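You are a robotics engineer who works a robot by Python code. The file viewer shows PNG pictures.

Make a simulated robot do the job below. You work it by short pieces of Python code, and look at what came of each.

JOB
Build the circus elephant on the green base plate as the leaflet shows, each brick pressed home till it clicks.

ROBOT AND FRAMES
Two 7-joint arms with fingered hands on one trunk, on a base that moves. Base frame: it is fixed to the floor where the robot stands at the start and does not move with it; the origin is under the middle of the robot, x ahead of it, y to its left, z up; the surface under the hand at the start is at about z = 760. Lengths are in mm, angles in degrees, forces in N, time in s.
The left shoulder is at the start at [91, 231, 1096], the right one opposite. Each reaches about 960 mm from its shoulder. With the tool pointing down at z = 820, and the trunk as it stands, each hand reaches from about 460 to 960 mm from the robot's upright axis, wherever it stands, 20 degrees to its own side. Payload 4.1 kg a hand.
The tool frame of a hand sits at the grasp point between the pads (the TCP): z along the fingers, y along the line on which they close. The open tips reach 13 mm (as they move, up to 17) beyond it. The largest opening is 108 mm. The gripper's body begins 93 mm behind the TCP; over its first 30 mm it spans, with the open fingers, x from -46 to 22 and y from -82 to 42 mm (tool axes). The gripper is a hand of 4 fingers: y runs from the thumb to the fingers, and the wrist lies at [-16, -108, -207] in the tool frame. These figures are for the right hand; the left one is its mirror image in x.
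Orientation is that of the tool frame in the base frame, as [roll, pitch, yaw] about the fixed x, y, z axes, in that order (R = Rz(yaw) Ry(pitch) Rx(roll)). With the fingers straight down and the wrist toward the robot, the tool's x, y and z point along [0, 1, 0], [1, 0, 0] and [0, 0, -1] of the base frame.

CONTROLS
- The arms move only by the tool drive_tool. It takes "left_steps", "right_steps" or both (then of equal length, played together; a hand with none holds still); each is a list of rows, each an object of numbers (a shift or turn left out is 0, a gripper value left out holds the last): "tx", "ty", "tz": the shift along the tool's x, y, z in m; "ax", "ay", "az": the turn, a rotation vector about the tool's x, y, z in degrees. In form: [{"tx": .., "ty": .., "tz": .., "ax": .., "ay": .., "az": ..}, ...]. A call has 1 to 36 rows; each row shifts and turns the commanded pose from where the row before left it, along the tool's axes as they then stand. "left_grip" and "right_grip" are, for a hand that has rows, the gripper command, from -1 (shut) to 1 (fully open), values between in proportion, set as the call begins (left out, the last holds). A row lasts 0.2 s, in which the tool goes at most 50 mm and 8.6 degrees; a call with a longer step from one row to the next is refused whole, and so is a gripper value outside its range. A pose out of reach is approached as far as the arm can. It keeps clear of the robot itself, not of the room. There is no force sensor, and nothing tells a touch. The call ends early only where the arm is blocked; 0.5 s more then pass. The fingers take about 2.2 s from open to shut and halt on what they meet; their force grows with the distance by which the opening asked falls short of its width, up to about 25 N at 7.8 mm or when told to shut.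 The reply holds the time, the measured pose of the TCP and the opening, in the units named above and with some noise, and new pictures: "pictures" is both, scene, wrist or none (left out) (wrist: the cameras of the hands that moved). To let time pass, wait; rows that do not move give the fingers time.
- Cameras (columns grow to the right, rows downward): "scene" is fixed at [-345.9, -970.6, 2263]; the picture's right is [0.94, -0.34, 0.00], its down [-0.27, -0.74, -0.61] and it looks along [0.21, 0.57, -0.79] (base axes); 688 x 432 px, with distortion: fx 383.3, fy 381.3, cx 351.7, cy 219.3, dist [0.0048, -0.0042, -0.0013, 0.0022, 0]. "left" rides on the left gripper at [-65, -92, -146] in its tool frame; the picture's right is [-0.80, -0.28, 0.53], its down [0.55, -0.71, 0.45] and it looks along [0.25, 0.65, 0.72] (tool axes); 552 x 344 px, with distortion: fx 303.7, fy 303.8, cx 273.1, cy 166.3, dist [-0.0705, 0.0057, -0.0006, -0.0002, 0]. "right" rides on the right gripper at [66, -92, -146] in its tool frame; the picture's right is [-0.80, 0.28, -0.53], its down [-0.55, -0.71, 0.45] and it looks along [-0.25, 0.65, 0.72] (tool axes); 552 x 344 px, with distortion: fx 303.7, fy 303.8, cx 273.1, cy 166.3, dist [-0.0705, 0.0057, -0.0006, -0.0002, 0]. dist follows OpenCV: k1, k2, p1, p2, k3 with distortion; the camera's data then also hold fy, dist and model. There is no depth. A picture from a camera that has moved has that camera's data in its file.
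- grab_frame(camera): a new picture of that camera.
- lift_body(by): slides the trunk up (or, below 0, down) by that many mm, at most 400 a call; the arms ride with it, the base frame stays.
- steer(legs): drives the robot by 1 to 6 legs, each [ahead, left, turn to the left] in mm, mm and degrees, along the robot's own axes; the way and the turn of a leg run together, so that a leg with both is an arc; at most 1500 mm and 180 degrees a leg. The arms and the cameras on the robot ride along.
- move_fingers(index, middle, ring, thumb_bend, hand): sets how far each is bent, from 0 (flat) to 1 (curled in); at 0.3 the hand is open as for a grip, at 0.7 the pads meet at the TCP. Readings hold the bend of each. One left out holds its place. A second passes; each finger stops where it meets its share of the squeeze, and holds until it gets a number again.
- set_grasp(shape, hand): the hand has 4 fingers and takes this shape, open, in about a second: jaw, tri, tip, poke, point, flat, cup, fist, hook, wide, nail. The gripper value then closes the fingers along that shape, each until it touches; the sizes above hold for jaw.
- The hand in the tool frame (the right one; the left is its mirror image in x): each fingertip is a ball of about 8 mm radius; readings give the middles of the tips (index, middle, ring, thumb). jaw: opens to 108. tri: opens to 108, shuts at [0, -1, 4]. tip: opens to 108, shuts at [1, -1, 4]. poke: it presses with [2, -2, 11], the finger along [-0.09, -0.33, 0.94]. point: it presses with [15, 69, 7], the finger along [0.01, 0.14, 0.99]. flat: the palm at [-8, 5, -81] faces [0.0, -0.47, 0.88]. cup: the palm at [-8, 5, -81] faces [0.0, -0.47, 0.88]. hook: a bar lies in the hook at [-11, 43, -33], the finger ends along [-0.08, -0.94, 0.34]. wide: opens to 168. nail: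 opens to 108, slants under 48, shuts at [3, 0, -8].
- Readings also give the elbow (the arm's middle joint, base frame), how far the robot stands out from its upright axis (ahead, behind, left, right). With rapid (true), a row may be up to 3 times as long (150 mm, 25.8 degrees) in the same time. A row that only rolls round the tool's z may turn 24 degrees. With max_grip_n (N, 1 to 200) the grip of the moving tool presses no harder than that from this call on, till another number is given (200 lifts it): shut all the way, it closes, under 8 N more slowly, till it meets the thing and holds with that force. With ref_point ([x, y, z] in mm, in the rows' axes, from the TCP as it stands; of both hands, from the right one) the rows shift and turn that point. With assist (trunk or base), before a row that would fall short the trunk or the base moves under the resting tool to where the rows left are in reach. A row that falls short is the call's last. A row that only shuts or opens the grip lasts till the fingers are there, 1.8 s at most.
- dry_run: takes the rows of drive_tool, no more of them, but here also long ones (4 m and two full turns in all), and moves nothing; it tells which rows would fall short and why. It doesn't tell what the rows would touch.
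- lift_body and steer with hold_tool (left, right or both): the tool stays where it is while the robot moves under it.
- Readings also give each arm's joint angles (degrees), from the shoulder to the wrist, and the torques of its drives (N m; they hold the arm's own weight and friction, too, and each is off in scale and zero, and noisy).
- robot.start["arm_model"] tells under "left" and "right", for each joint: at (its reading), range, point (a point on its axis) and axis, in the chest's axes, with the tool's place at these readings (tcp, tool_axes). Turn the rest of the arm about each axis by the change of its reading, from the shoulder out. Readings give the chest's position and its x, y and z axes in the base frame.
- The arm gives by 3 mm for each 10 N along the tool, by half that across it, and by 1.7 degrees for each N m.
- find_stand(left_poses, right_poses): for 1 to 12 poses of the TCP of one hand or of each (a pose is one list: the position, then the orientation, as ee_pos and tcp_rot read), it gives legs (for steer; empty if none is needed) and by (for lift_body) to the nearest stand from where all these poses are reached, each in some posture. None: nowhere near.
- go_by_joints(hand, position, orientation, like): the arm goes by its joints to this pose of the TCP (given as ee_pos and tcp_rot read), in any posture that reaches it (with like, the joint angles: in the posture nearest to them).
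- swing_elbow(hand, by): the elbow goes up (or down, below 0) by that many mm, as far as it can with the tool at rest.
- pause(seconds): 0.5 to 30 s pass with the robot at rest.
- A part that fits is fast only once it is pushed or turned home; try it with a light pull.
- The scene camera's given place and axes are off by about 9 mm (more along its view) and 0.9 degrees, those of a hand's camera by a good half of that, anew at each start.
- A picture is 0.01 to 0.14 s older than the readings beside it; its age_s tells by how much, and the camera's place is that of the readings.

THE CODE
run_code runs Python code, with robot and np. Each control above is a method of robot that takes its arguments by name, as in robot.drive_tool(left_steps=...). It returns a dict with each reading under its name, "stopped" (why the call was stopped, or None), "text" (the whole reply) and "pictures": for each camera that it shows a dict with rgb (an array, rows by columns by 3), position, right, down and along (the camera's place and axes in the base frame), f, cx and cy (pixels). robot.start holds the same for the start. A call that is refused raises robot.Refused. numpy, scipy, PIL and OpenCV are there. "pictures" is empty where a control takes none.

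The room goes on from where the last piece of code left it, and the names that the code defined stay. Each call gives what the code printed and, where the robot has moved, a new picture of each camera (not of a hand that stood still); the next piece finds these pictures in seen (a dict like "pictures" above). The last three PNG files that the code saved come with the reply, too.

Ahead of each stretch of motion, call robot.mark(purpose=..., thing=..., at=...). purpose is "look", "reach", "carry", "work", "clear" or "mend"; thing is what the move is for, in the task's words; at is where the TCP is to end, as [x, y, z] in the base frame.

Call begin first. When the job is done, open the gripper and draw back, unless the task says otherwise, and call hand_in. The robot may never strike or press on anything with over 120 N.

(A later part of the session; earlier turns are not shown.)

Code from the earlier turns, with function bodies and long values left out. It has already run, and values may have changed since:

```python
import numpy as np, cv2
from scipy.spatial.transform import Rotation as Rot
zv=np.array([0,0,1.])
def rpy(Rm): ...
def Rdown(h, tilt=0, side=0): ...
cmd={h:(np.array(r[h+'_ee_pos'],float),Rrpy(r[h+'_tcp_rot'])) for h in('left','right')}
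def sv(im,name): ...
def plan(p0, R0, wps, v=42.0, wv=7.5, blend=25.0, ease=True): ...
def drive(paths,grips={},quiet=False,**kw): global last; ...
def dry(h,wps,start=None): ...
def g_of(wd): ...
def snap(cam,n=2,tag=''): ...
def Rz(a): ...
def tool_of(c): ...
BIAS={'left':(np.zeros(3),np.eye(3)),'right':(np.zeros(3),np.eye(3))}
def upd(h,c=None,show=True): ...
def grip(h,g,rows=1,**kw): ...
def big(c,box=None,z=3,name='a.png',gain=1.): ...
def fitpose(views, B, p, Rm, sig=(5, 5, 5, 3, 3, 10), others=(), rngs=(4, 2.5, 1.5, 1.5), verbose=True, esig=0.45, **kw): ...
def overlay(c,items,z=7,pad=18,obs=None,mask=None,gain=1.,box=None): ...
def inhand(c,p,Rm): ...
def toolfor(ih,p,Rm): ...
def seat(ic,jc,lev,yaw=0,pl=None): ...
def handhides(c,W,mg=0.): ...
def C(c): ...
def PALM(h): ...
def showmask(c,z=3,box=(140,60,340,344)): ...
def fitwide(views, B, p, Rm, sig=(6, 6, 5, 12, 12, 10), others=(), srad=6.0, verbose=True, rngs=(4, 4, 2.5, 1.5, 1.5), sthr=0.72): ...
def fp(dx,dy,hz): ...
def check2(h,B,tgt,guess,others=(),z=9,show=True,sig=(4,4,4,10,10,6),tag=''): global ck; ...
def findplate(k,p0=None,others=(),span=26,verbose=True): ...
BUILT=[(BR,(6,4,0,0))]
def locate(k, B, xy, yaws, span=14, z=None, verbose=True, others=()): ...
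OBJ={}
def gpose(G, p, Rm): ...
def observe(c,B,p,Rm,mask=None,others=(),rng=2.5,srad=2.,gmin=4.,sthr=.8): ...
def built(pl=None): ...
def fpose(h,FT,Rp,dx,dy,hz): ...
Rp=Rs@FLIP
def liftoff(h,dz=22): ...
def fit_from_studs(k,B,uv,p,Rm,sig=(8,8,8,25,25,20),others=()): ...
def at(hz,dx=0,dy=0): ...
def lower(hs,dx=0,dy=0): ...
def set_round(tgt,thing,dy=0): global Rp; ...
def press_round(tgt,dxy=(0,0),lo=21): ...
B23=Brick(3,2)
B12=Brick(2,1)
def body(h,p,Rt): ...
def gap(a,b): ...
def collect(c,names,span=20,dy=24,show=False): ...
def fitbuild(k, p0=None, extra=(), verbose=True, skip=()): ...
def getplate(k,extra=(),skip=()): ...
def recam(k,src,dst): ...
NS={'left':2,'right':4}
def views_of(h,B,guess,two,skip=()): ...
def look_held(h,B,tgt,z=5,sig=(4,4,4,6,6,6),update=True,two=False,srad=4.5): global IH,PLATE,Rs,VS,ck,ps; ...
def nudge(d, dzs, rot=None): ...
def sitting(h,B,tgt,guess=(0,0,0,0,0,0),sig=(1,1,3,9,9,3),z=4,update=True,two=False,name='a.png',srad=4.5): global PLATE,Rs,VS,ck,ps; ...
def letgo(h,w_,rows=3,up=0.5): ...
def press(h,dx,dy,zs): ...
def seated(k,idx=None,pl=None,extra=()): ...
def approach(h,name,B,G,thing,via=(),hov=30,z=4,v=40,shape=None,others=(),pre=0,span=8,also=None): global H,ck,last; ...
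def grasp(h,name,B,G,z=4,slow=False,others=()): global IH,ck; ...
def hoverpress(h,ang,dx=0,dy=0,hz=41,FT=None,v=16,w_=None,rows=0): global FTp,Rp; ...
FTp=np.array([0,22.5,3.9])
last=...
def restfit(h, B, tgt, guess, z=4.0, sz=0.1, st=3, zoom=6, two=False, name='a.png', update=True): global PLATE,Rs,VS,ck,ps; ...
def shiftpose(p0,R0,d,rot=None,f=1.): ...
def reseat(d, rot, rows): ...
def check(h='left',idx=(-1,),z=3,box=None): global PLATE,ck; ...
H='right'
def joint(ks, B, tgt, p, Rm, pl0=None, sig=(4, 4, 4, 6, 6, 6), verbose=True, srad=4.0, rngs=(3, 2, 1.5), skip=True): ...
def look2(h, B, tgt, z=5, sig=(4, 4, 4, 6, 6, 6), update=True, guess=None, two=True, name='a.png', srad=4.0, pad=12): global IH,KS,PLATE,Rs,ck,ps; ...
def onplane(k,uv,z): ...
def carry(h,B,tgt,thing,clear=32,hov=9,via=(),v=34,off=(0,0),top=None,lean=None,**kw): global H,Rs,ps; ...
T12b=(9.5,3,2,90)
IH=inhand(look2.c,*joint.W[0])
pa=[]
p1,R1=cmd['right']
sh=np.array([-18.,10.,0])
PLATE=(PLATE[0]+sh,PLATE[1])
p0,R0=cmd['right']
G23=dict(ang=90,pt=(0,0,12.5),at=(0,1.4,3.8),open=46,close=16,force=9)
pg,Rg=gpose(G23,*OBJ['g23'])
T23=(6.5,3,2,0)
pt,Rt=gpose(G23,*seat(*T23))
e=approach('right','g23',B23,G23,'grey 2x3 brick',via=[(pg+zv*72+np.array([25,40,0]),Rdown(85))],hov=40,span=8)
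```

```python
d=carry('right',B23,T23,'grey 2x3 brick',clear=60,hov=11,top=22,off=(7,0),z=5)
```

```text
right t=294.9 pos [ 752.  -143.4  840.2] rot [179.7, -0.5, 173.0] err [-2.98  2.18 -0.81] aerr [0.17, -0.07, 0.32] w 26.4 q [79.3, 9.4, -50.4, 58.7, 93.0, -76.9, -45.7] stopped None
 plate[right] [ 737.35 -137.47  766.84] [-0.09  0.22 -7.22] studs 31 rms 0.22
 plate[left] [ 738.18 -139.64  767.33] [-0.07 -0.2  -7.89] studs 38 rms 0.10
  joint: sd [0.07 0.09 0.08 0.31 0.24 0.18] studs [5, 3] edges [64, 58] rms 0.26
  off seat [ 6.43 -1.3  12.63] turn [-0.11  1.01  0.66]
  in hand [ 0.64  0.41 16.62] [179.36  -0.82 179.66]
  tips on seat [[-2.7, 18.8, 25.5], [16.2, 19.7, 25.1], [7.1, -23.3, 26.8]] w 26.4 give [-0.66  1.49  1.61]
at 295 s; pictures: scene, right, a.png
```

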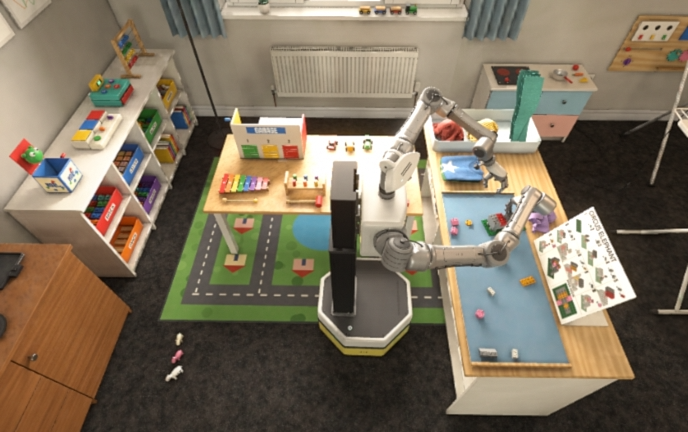

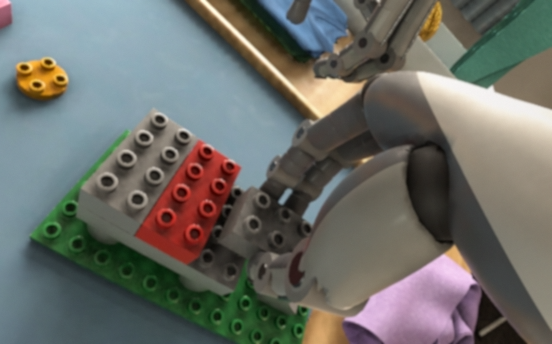

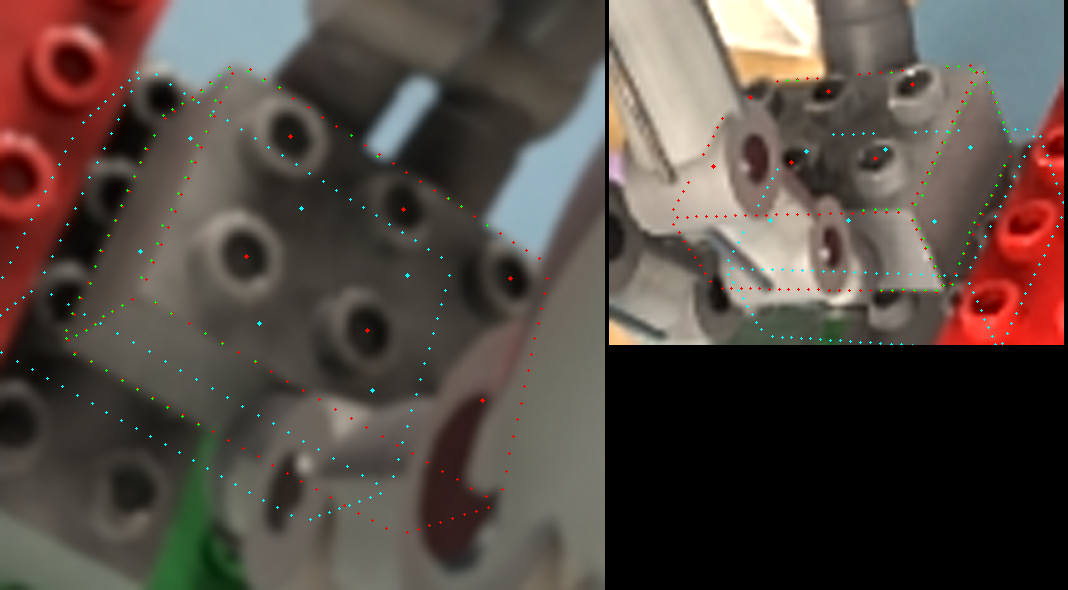

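```python
drive({'right':[at(z,dx,0) for z,dx in[(10.5,4),(8,1.8),(6,0.7),(4.8,0.4)]]})
d=look2('right',B23,T23,update=False)
```

```text
right t=296.0 pos [ 746.1 -142.2  832.6] rot [179.9, 0.5, 172.5] err [-2.7   1.33 -0.61] aerr [-0.14, -0.01, 0.48] w 26.4 q [78.0, 11.2, -52.5, 63.5, 92.5, -74.5, -43.1] stopped None
 plate[right] [ 736.91 -137.46  766.36] [-0.22  0.25 -7.26] studs 30 rms 0.19
 plate[left] [ 738.13 -139.81  767.34] [-0.06 -0.19 -7.9 ] studs 38 rms 0.10
  joint: sd [0.09 0.09 0.08 0.34 0.29 0.18] studs [5, 3] edges [41, 29] rms 0.31
  off seat [ 0.03 -0.72  4.43] turn [-0.29 -0.51 -0.04]
  in hand [ 0.57  0.26 16.43] [179.26  -0.31 179.83]
  tips on seat [[-9.2, 19.6, 16.9], [9.7, 20.4, 16.9], [0.2, -22.6, 18.5]] w 26.4 give [-0.86 -0.24 -1.11]
at 296 s; pictures: scene, right, a.png
```

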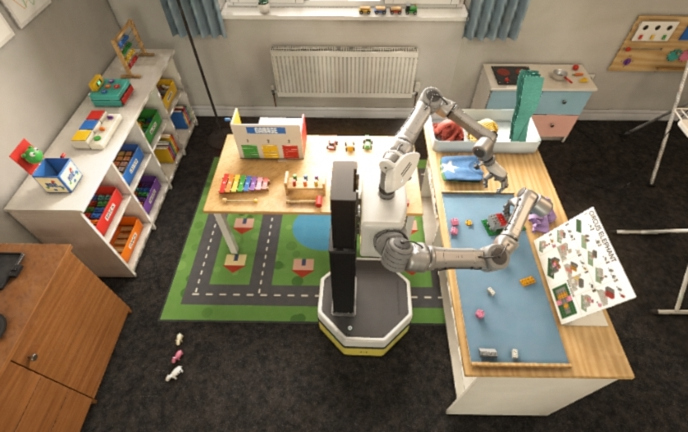

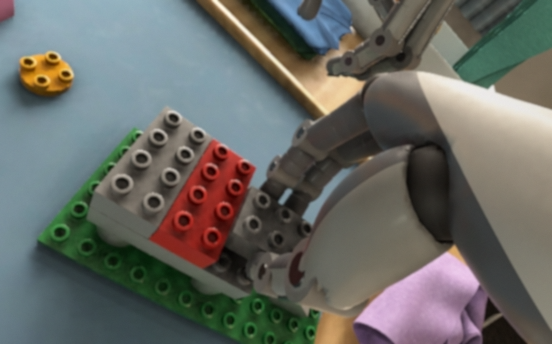

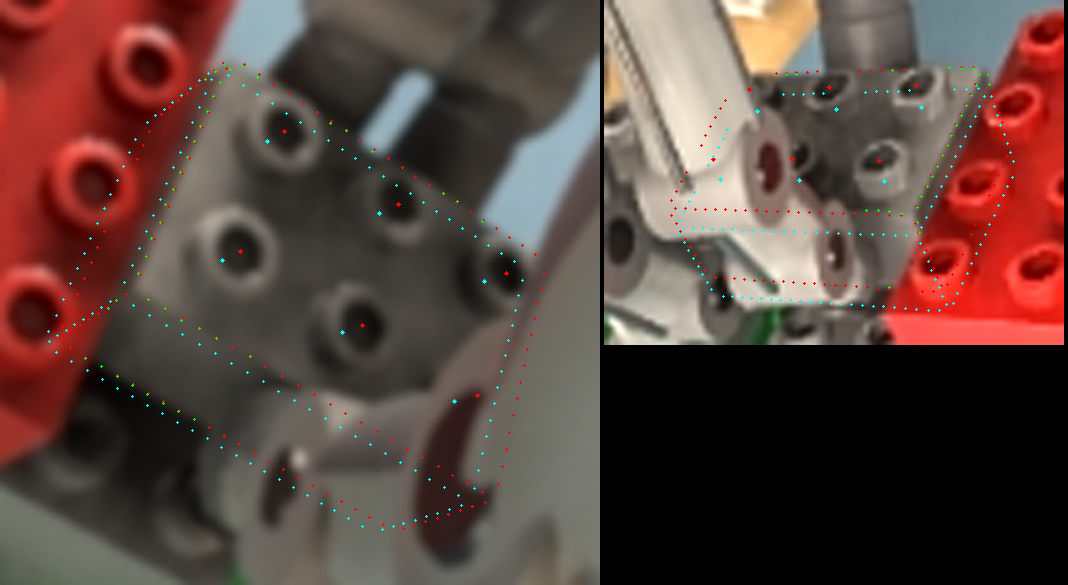

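```python
reseat((-0.1,-0.75),None,[(1,0),(1,-1.3),(1,-2.2)])
d=look2('right',B23,T23,update=False)
if np.abs(d[0][:2]).max()<0.7:
    upd('right',look2.c,False);PLATE=joint.P[0];ps,Rs=seat(*T23)
    letgo('right',42,rows=3,up=0.8)
    robot.mark(purpose='work',thing='grey 2x3 brick: press home',at=(ps+zv*30).tolist())
    hoverpress('right',90,dx=-8,dy=0,hz=40,FT=(0,42/2+7.5,4))
    d=look2('right',B23,T23,guess=(0,0,3.3,0,0,0),name='b.png')
```

```text
right t=297.1 pos [ 745.2 -141.4  829.7] rot [179.9, 0.5, 172.5] err [-3.8   1.39 -1.31] aerr [-0.14, -0.01, 0.48] w 26.2 q [78.0, 11.0, -52.5, 63.3, 92.4, -74.5, -43.2] stopped None
 plate[right] [ 736.39 -139.01  766.25] [-0.26  0.35 -7.2 ] studs 29 rms 0.18
 plate[left] [ 738.13 -139.79  767.26] [-0.05 -0.19 -7.9 ] studs 38 rms 0.09
  joint: sd [0.09 0.09 0.08 0.34 0.29 0.18] studs [5, 3] edges [41, 30] rms 0.20
  off seat [-0.18 -0.22  3.35] turn [-0.32  0.8   0.39]
  in hand [ 0.9   0.2  16.13] [179.22  -1.62 179.43]
  tips on seat [[-9.1, 20.2, 15.5], [9.8, 20.9, 15.5], [0.3, -22.0, 17.1]] w 26.2 give [-1.28 -1.9  -0.49]
right t=300.2 pos [ 735.7 -167.9  854.9] rot [-180.0, -0.5, 172.5] err [-1.53  1.45 -0.8 ] aerr [0.25, 0.13, 0.29] w 41.0 q [77.8, 15.0, -50.7, 67.7, 93.9, -77.6, -41.5] stopped None
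 plate[right] [ 737.77 -138.86  766.01] [-0.28  0.46 -7.21] studs 22 rms 0.23
 plate[left] [ 738.17 -139.68  767.28] [-0.08 -0.19 -7.9 ] studs 39 rms 0.09
  joint: sd [0.1  0.1  0.1  0.33 0.26 0.22] studs [3, 1] edges [63, 74] rms 0.15
  off seat [-0.11 -0.37  3.39] turn [0.04 0.61 0.43]
  tips on seat [[-15.8, 0.6, 38.6], [2.3, 0.5, 39.5], [-5.1, -58.8, 40.1]] w 41.0 give [ 2.63 -0.38 -0.76]
at 300 s; pictures: scene, right, a.png, b.png
```

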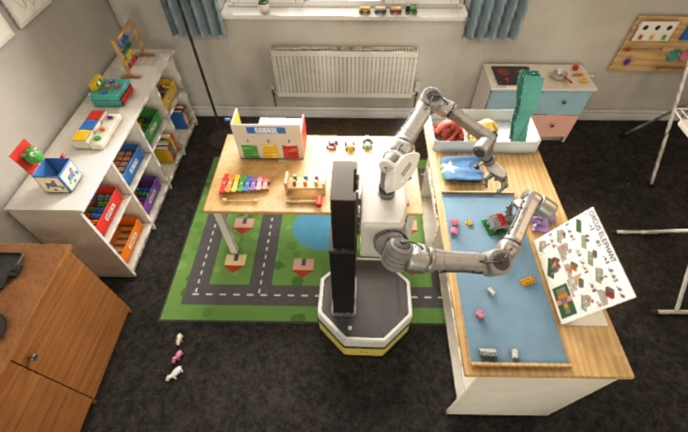

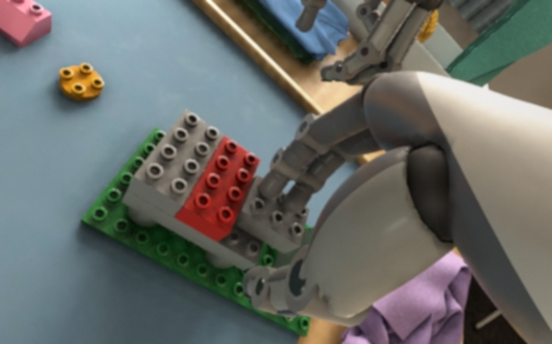

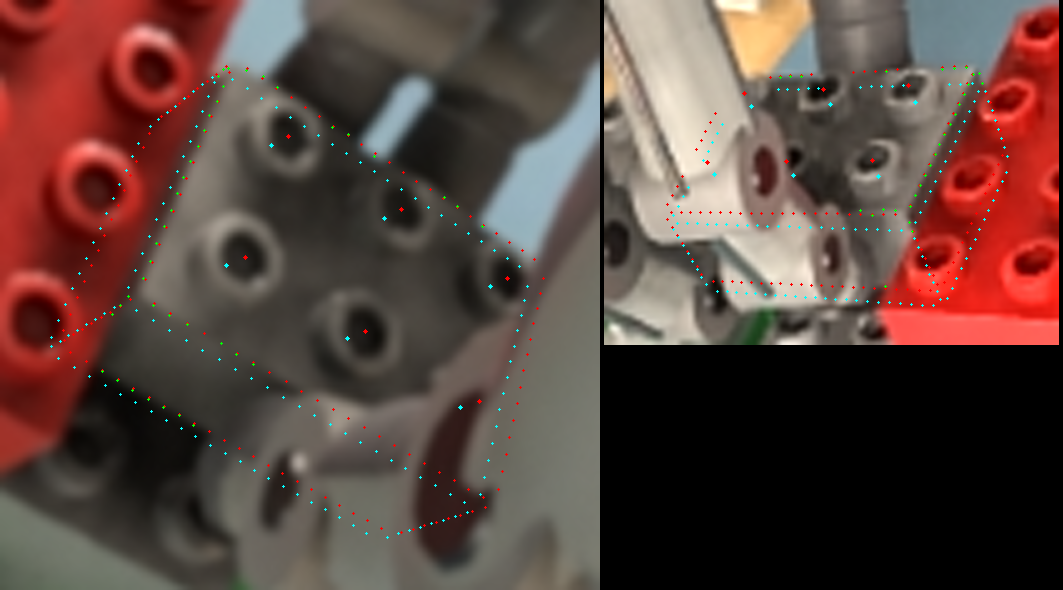

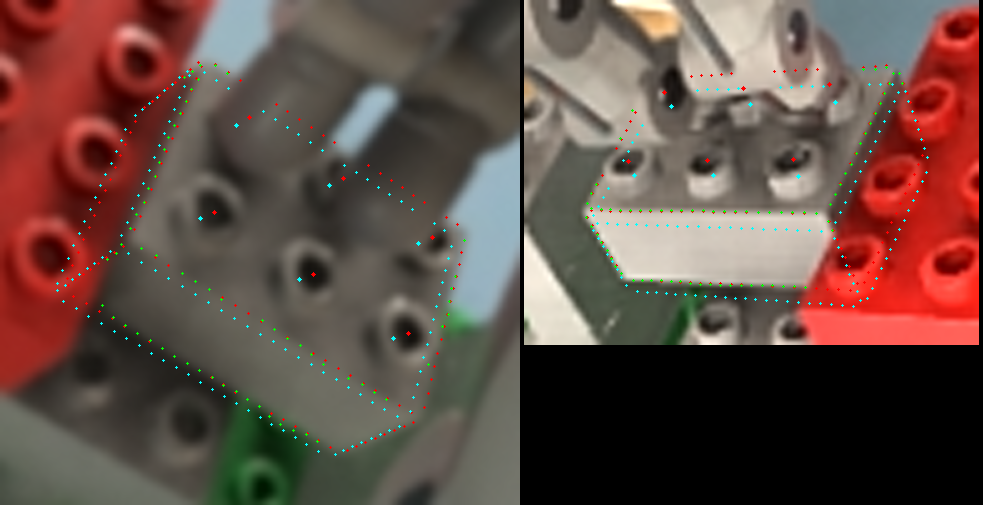

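```python
press('right',-8.3,0.3,[36,33,30,27,24,21,19,19])
d=look2('right',B23,T23,guess=(0,0,0.3,0,0,0),z=6,update=False,sig=(1,1,3,4,4,2))
```

```text
right t=302.3 pos [ 733.6 -168.3  844.6] rot [179.4, -0.1, 172.7] err [-2.11  0.32  9.3 ] aerr [1.13, -0.39, 0.25] w 40.5 q [76.6, 14.7, -50.8, 67.8, 93.3, -76.8, -42.3] stopped None
 plate[right] [ 737.64 -138.37  765.8 ] [-0.35  0.39 -7.12] studs 28 rms 0.22
 plate[left] [ 736.52 -140.2   767.14] [-0.16 -0.06 -7.85] studs 39 rms 0.10
  joint: sd [0.11 0.11 0.1  0.37 0.31 0.22] studs [4, 0] edges [52, 66] rms 0.34
  off seat [ 0.04 -0.19  0.12] turn [-0.06 -0.45 -0.03]
  tips on seat [[-17.7, -1.5, 29.2], [-0.5, -1.1, 29.8], [-7.5, -57.8, 28.6]] w 40.5 give [-1.14  1.09  9.14]
at 302 s; pictures: scene, right, a.png
```

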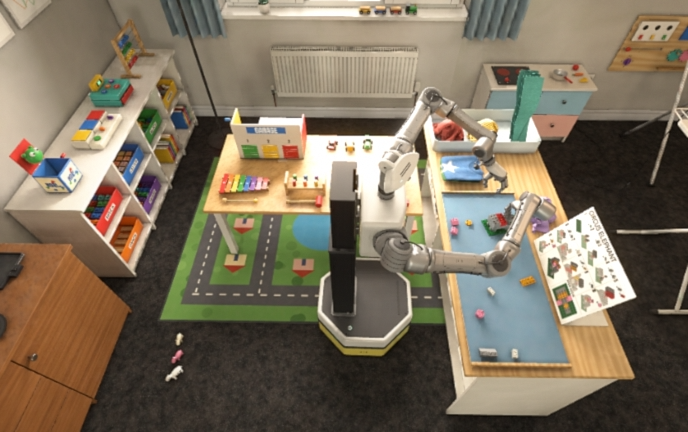

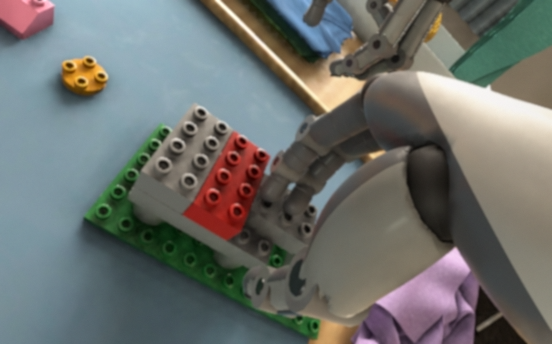

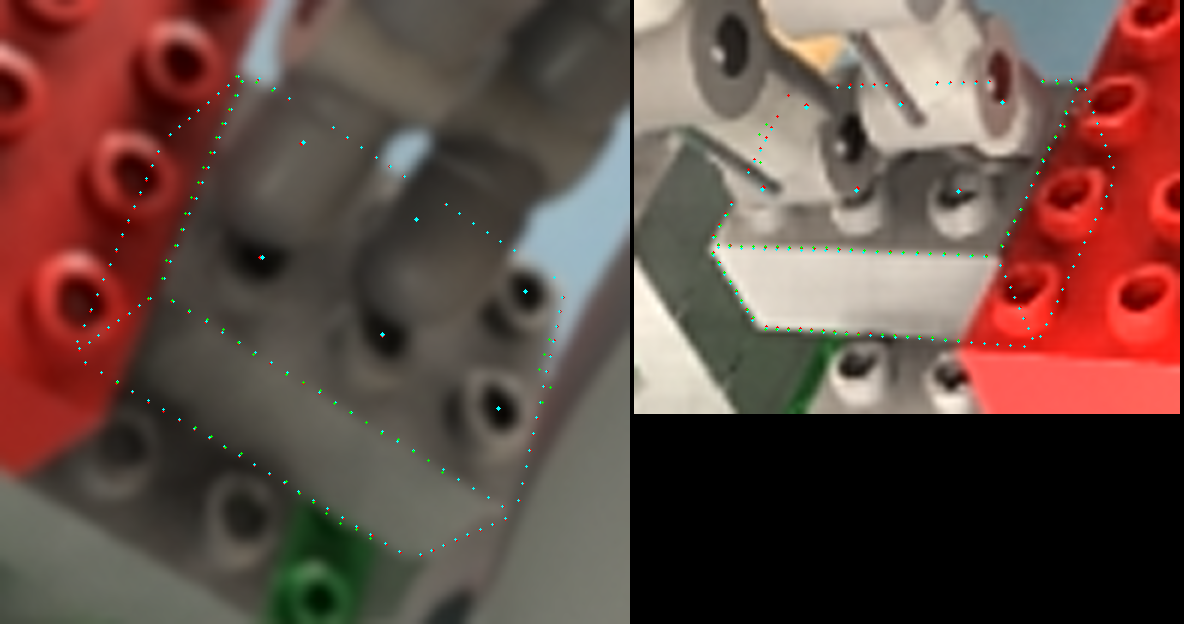

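```python
robot.mark(purpose='clear',thing='grey 2x3 brick',at=(cmd['right'][0]+zv*32).tolist())
drive({'right':[fpose('right',FTp,Rp,-8.3,y,z) for y,z in[(0,23),(0,27),(-0.5,31),(-1,37),(-4,51)]]},quiet=True)
BUILT.append((B23,T23));check('left')
if rpy(OBJ['w1'][1])[2]<0: OBJ['w1']=(OBJ['w1'][0],OBJ['w1'][1]@Rz(180))
GW=dict(ang=0,pt=(0,1.0,16),at=(0,1.0,3.8),open=44,close=19,force=6)
pg,Rg=gpose(GW,*OBJ['w1']);print(pg,rpy(Rg))
TW1=(6,4.5,2,0)
def Ry_(a): return Rot.from_euler('y',a,degrees=True).as_matrix()
sp,sR=seat(*TW1);pt,Rt=gpose(GW,sp+sR@np.array([.3,0,7.2]),sR@Ry_(16));print(pt,rpy(Rt))
t=dry('right',[(pg+zv*75,Rg),(pg,Rg),(pg+zv*75,Rg),(pt+zv*30,Rt),(pt,Rt)]);print(t[:600])
```

```text
plate[left] [ 739.94 -136.19  767.52] [-0.13 -0.11 -7.34] studs 47 rms 0.11
   brick (6.5, 3, 2, 0) dz 0.01 +- 0.07 tilt [-0.15 -0.16] studs 6 edges 73
  plate from start [13.74 -6.99  1.72] 15.4
[ 481.7  -439.95  785.6 ] [-180.      0.   -165.39]
[ 747.78 -111.82  838.78] [-164.11    0.13   82.66]
12 every row is in reach
every row is in reach
right fingertips at the last pose, as now bent (base frame): [[772.0, -104.0, 825.0], [770.0, -124.0, 826.0], [750.0, -138.0, 898.0], [715.0, -109.0, 843.0]]
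at 304 s; pictures: scene, right, a.png
```

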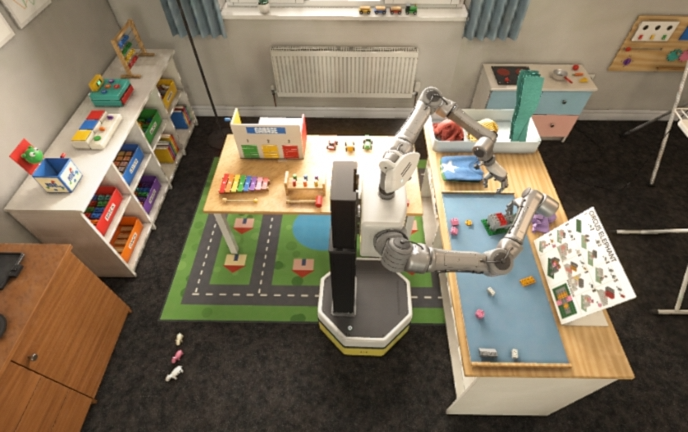

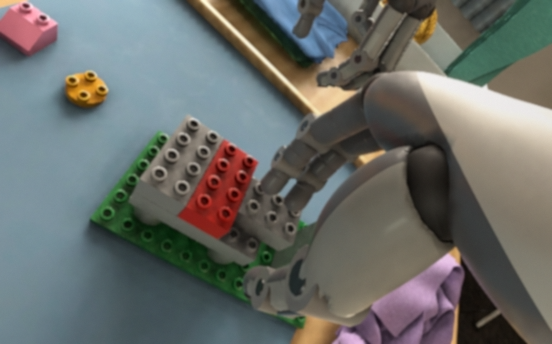

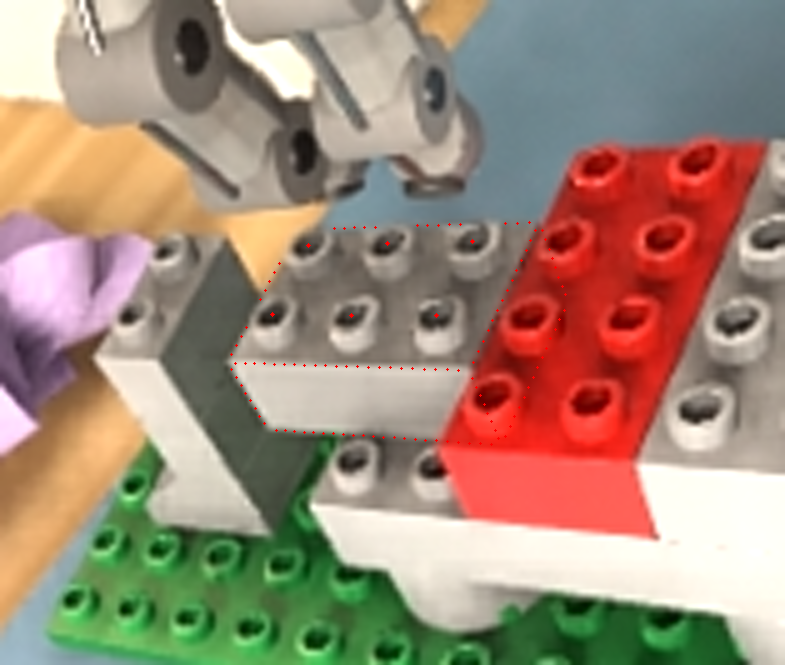

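```python
e=approach('right','w1',B12,GW,'white 1x2 brick',via=[(pg+zv*72+np.array([25,35,0]),Rdown(102))],hov=36,span=8,shape='tip',z=7)
print(last['right_fingertips'])
```

```text
right t=306.4 pos [ 480.4 -441.7  821.4] rot [-179.9, -0.3, -165.6] err [-2.51  0.29 -1.49] aerr [0.12, 0.23, 0.13] w 41.6 q [51.0, 57.8, -38.3, 110.0, 113.3, -92.3, -64.7] stopped None
 coarse 0.65 480.41847397199183 -437.2297751109751 102.60889617502313
 fit p [ 480.07 -437.73  766.3 ] rpy [  0.01  -0.01 101.54] sd [0.13 0.3  0.53 0.19 0.18 0.38] edges 77 med 0.11 studs 2 rms 0.03
  moved from guess [-2.35  1.    0.5 ] -3.1
[[1.1, 60.8, 3.3], [-10.2, -4.2, -49.0], [-27.5, -7.9, -60.5], [-6.4, -60.0, 1.8]]
at 308 s; pictures: scene, right, a.png
```

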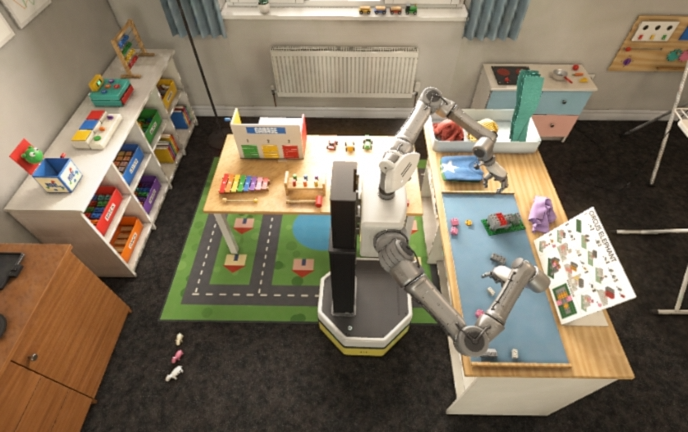

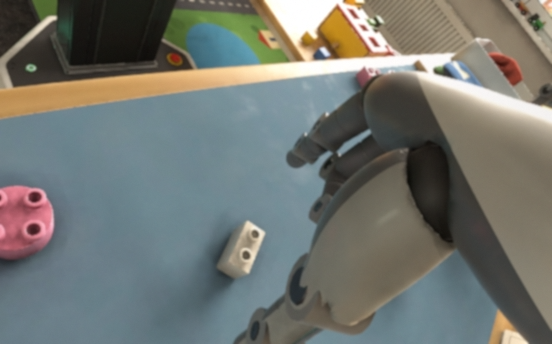

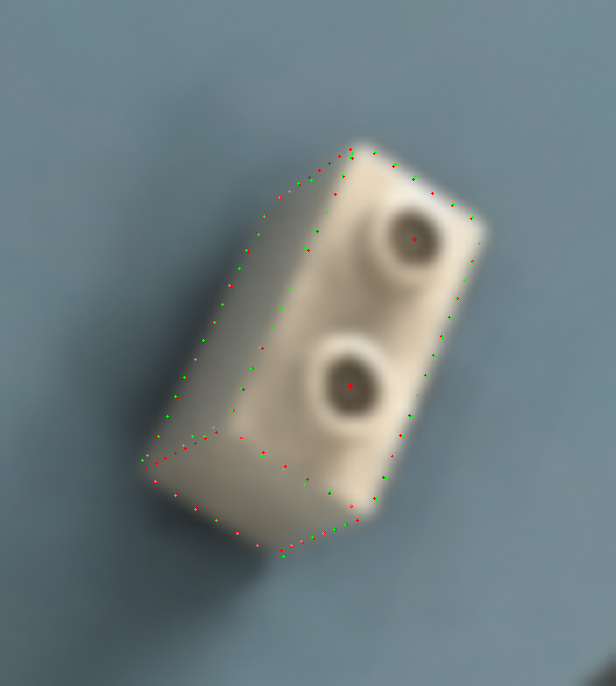

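```python
def descend(h,name,B,G,z=6,v=5,others=()):
    global ck
    pg,Rg=gpose(G,*OBJ[name]);b,Bb=BIAS[h]
    pa=plan(*cmd[h],[(pg+zv*17-b,Bb.T@Rg),(pg+zv*3-b,Bb.T@Rg)],v=v,blend=4)+[(pg-b,Bb.T@Rg)]
    drive({h:pa},{h:g_of(G['open'])});return pregrip(h,name,B,G,z,others)
def pregrip(h,name,B,G,z=6,others=(),nm='a.png'):
    global ck
    c=snap(h,NS[h],tag='at '+name);upd(h,c,False);k=C(c);ck=k
    p,Rm=fitwide([(k,None)],B,*OBJ[name],sig=(3,3,.8,.25,.25,3),srad=4,others=others);OBJ[name]=(p,Rm)
    pt,Rt=tool_of(c);ft=np.array(last[h+'_fingertips']);print('  tips on brick',[t for t,f in zip(((ft@Rt.T+pt-p)@Rm).round(1).tolist(),ft) if f[2]>-30])
    pg,Rg=gpose(G,p,Rm);e=Rm.T@(pt-pg);print('  tool off',e,np.degrees(Rot.from_matrix(Rg.T@Rt).as_rotvec()))
    sv(overlay(k,[(B,p,Rm)],z=z,obs=fitpose.obs[0],gain=1.1),nm);return e
def pinch(h,name,B,G,z=6,others=(),fix=False):
    global IH,ck
    if fix:
        pg,Rg=gpose(G,*OBJ[name]);b,Bb=BIAS[h];drive({h:[(pg-b,Bb.T@Rg)]},quiet=True)
    grip(h,g_of(G['close']),max_grip_n=G['force'])
    c=snap(h,NS[h],tag='held '+name);upd(h,c,False);k=C(c);ck=k
    p,Rm=fitwide([(k,None)],B,*OBJ[name],sig=(4,4,1.2,4,4,8),srad=4,others=others);IH=inhand(c,p,Rm)
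    print('  in hand',IH[0],rpy(IH[1]),'brick moved',p-OBJ[name][0],np.degrees(Rot.from_matrix(Rm@OBJ[name][1].T).as_rotvec()))
    pt,Rt=tool_of(c);ft=np.array(last[h+'_fingertips']);print('  tips on brick',[t for t,f in zip(((ft@Rt.T+pt-p)@Rm).round(1).tolist(),ft) if f[2]>-30])
    sv(overlay(k,[(B,p,Rm)],z=z,obs=fitpose.obs[0],gain=1.1),'b.png')
GW=dict(ang=-2,pt=(0,1.0,16),at=(-0.3,1.0,3.6),open=44,close=19,force=6)
e=descend('right','w1',B12,GW,z=7)
```

```text
right t=312.5 pos [ 479.1 -441.8  787.7] rot [-179.9, 0.1, -170.5] err [-2.74  0.36 -0.6 ] aerr [0.08, 0.23, 0.26] w 44.2 q [47.2, 57.7, -39.1, 110.9, 109.0, -87.7, -63.1] stopped None
 fit p [ 480.74 -437.66  766.73] rpy [  0.05   0.04 102.44] sd [0.19 0.37 0.53 0.23 0.22 0.41] edges 56 med 0.10 studs 2 rms 0.06
  tips on brick [[26.7, -0.7, 17.6], [-32.0, 0.2, 18.3]]
  tool off [-1.14 -0.47  1.95] [-0.07 -0.16  0.82]
at 313 s; pictures: scene, right, a.png
```

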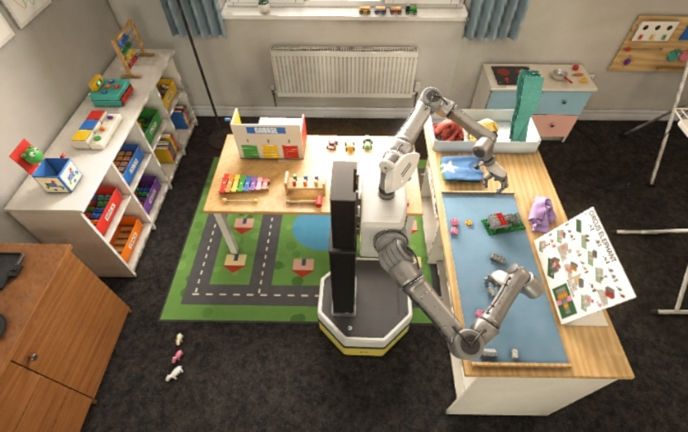

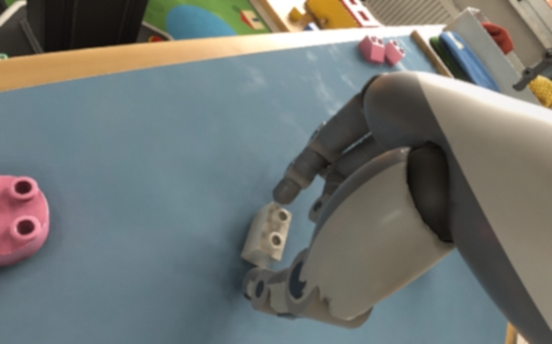

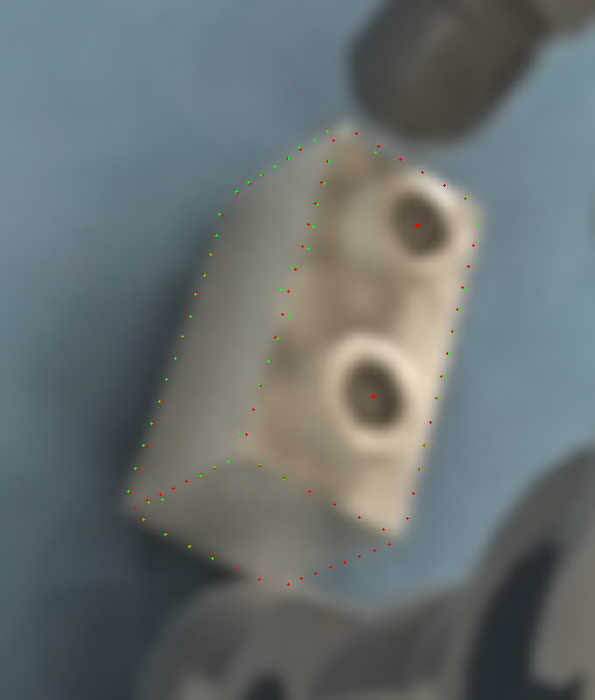

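```python
pinch('right','w1',B12,GW,z=7,fix=True);print(last['right_fingertips'])
```

```text
grip right 314.1 w 29.4 [[0.6, 20.8, 4.5], [-8.7, -4.2, -55.2], [-26.9, -7.9, -65.3], [-0.4, -21.0, 2.8]] None
 fit p [ 480.38 -438.54  766.75] rpy [  0.63   0.26 102.2 ] sd [0.25 0.61 0.8  1.33 0.56 0.72] edges 45 med 0.13 studs 1 rms 0.13
  in hand [-0.77  0.92 19.01] [-179.21   -0.29   87.94] brick moved [-0.36 -0.88  0.02] [-0.34  0.53 -0.24]
  tips on brick [[19.8, 0.9, 14.6], [-22.0, 1.4, 16.1]]
[[0.6, 20.8, 4.5], [-8.7, -4.2, -55.2], [-26.9, -7.9, -65.3], [-0.4, -21.0, 2.8]]
at 314 s; pictures: scene, right, b.png
```

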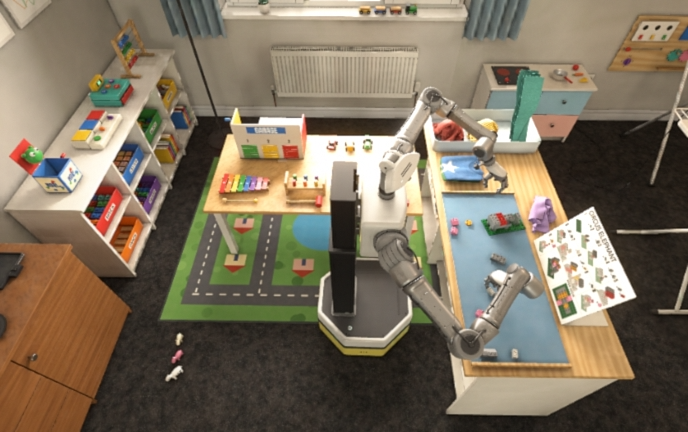

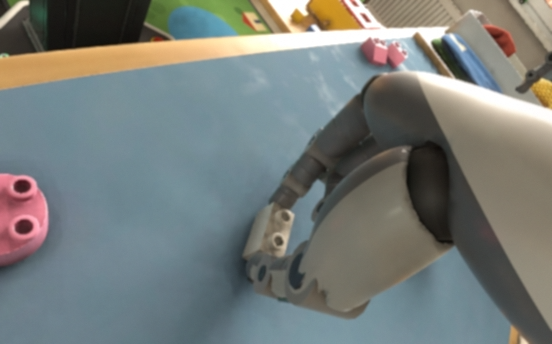

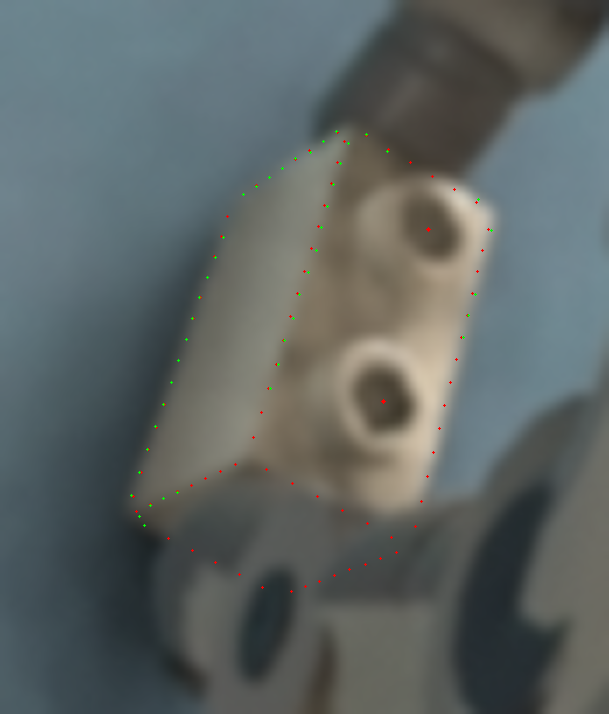

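```python
TH=17.
LEAN=PLATE[1]@Ry_(TH)@PLATE[1].T
d=carry('right',B12,TW1,'white 1x2 brick (left)',clear=55,hov=17,top=24,off=(5,5),lean=LEAN,z=7,sig=(4,4,4,8,6,6))
```

```text
right t=318.6 pos [ 751.6 -108.6  846.3] rot [-163.4, 1.8, 81.1] err [-3.01  0.39 -2.  ] aerr [0.01, 0.15, 0.27] w 29.7 q [84.4, 3.0, -64.1, 66.9, 57.6, -89.2, 64.5] stopped None
 plate[right] [ 739.39 -136.98  766.53] [ 0.13  0.12 -6.89] studs 21 rms 0.18
 plate[left] [ 739.84 -136.1   767.7 ] [-0.07 -0.12 -7.34] studs 40 rms 0.13
  joint: sd [0.26 0.25 0.4  0.48 0.82 0.44] studs [0, 0] edges [46, 47] rms 0.00
  off seat [ 4.34  5.26 17.09] turn [ 0.33 16.38 -0.24]
  in hand [-0.68  0.79 18.74] [-178.29   -0.     87.86]
  tips on seat [[27.6, 6.1, 25.1], [-12.1, 6.8, 38.5]] w 29.7 give [-1.17 -0.61 -1.04]
at 319 s; pictures: scene, right, a.png
```

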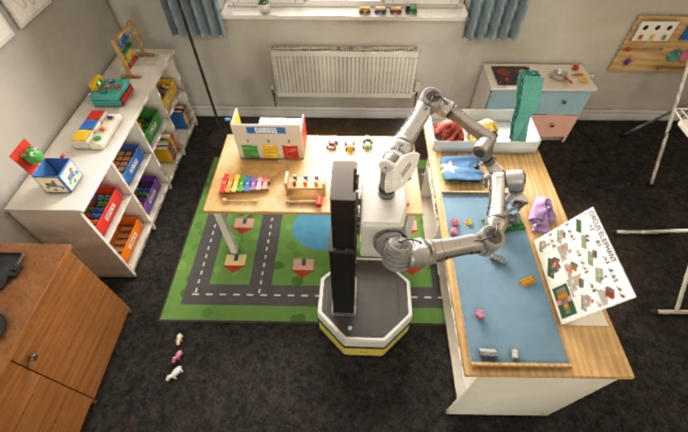

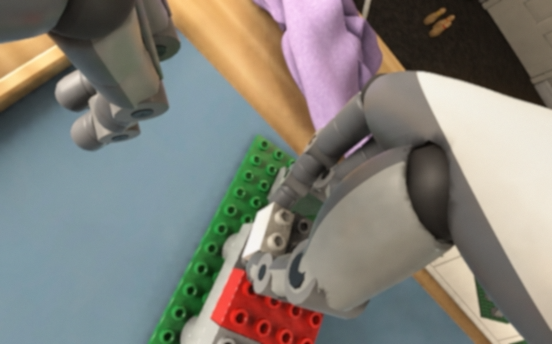

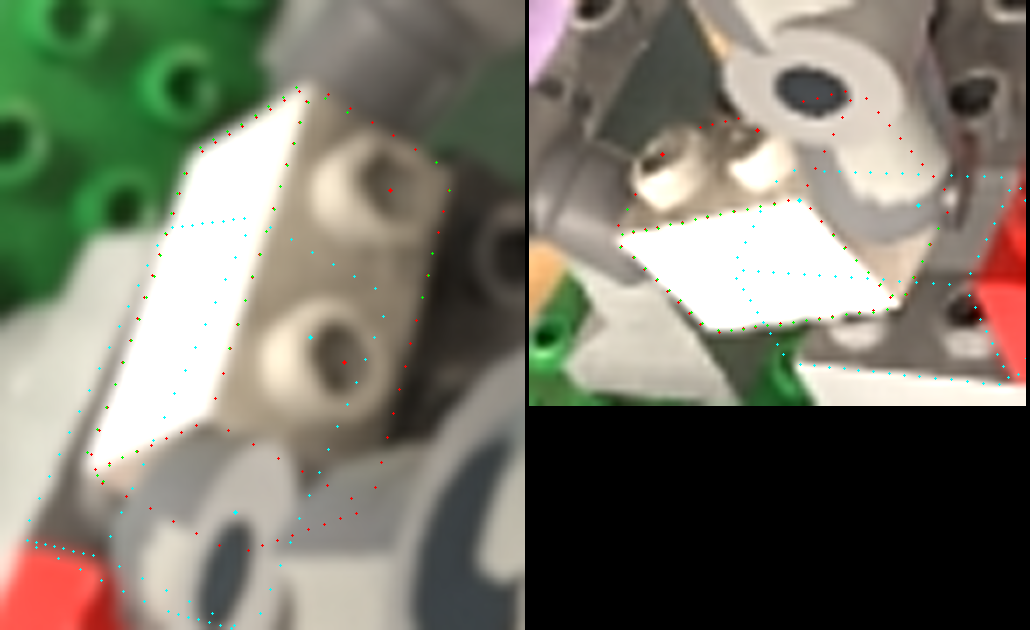

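```python
def atl(hz,dx,dy,th):
    p,Rm=toolfor(IH,ps+zv*hz+Rs@np.array([dx,dy,0.]),Rs@Ry_(th));return p-BIAS[H][0],BIAS[H][1].T@Rm
drive({'right':[atl(z,x,y,TH) for z,x,y in[(15.5,3,3.5),(13,1.6,1.6),(11,.8,.7),(9.7,.6,.4)]]})
d=look2('right',B12,TW1,update=False,z=7)
```

```text
right t=319.9 pos [ 748.2 -112.6  841.2] rot [-162.8, 2.1, 81.2] err [-2.27  0.63  0.35] aerr [0.02, 0.14, 0.06] w 30.6 q [83.8, 3.7, -65.3, 67.9, 58.3, -88.8, 65.0] stopped None
 plate[right] [ 738.85 -135.81  767.31] [ 0.27  0.21 -6.95] studs 20 rms 0.17
 plate[left] [ 739.78 -135.98  767.82] [-0.07 -0.12 -7.35] studs 39 rms 0.16
  joint: sd [0.25 0.25 0.42 0.49 0.89 0.45] studs [0, 0] edges [47, 42] rms 0.00
  off seat [ 0.16  0.58 10.24] turn [ 0.6  16.82  0.03]
  in hand [-0.34  0.4  18.39] [-177.72    0.21   87.46]
  tips on seat [[23.7, 1.1, 17.5], [-15.7, 1.9, 31.4]] w 30.6 give [-0.63  0.79  0.91]
at 320 s; pictures: scene, right, a.png
```

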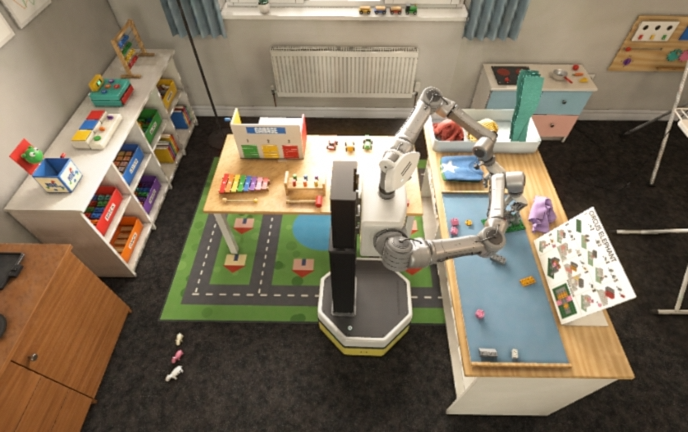

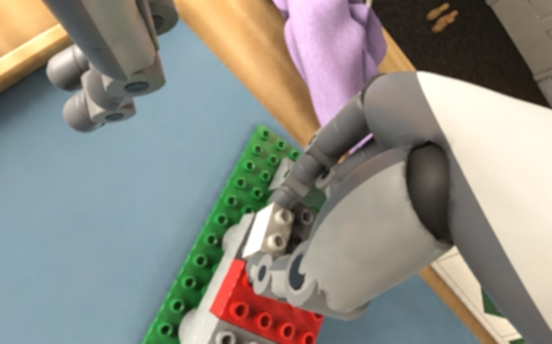

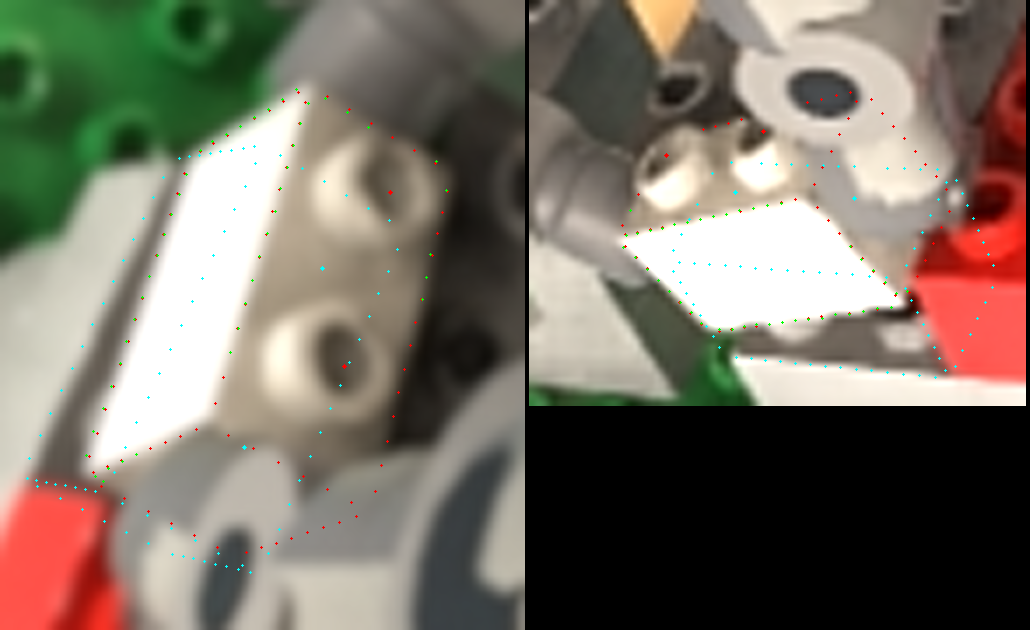

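```python
reseat((-0.2,0.7),None,[(1,-1),(1,-2.4),(1,-3.4)])
d=look2('right',B12,TW1,update=False,z=7)
```

```text
right t=321.0 pos [ 747.9 -113.4  840. ] rot [-162.5, 2.3, 81.2] err [-2.69  0.55  2.55] aerr [-0.14, 0.46, 0.04] w 29.3 q [83.8, 3.6, -65.1, 67.4, 58.5, -88.8, 64.6] stopped None
 plate[right] [ 737.9  -136.32  766.19] [ 0.13  0.2  -6.88] studs 20 rms 0.14
 plate[left] [ 739.69 -135.98  767.65] [-0.05 -0.09 -7.37] studs 41 rms 0.17
  joint: sd [0.25 0.24 0.41 0.49 0.86 0.44] studs [0, 0] edges [46, 44] rms 0.00
  off seat [ 0.34 -0.13  9.91] turn [ 0.85 16.14  0.11]
  in hand [-0.43  0.6  18.86] [-177.58    1.11   87.38]
  tips on seat [[23.9, 0.4, 17.6], [-15.5, 1.3, 31.6]] w 29.3 give [-1.57  0.56  3.32]
at 321 s; pictures: scene, a.png
```

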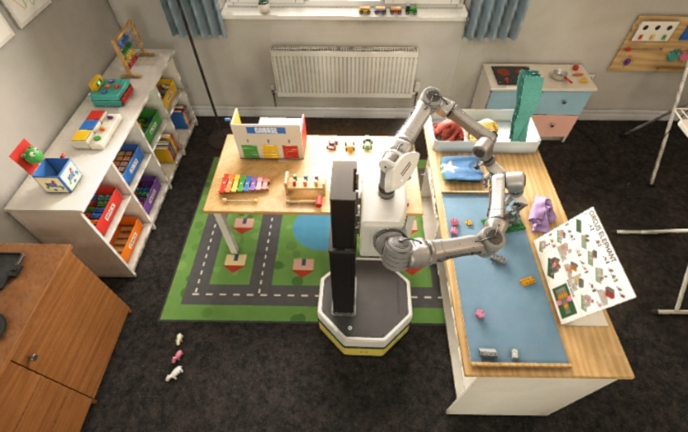

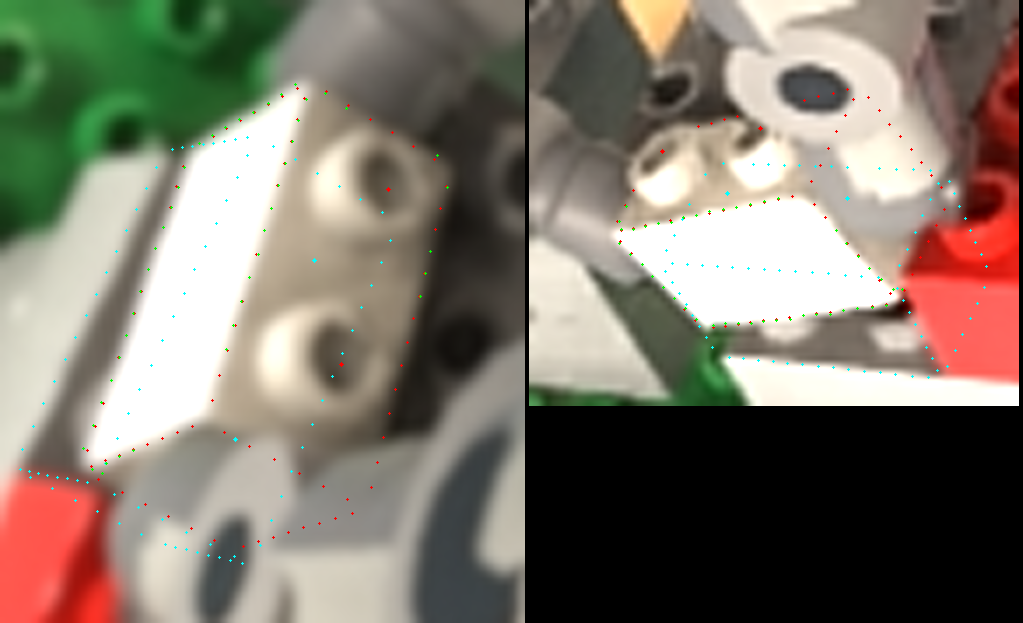

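```python
reseat((-0.4,0),(0.8,-4.4,0),[(.3,1.3),(.7,1.2),(1,0.8)])
d=look2('right',B12,TW1,update=False,z=7)
```

```text
right t=322.1 pos [ 749.3 -113.2  837.6] rot [-158.3, 2.9, 81.7] err [-3.08  0.71 -0.19] aerr [0.17, 0.24, 0.34] w 28.3 q [85.6, 1.1, -64.5, 60.4, 62.3, -89.7, 60.2] stopped None
 plate[right] [ 738.32 -136.5   765.64] [ 0.18  0.13 -6.87] studs 21 rms 0.26
 plate[left] [ 739.72 -136.01  767.73] [-0.08 -0.11 -7.35] studs 40 rms 0.13
  joint: sd [0.19 0.21 0.35 0.44 0.56 0.41] studs [1, 0] edges [51, 46] rms 0.45
  off seat [-0.22 -0.27  8.45] turn [-0.71 21.01  0.26]
  in hand [-0.55  0.29 18.69] [-178.35    0.55   87.48]
  tips on seat [[24.1, 0.6, 14.1], [-15.9, 1.0, 31.5]] w 28.3 give [-1.98  0.49  0.32]
at 322 s; pictures: scene, right, a.png
```

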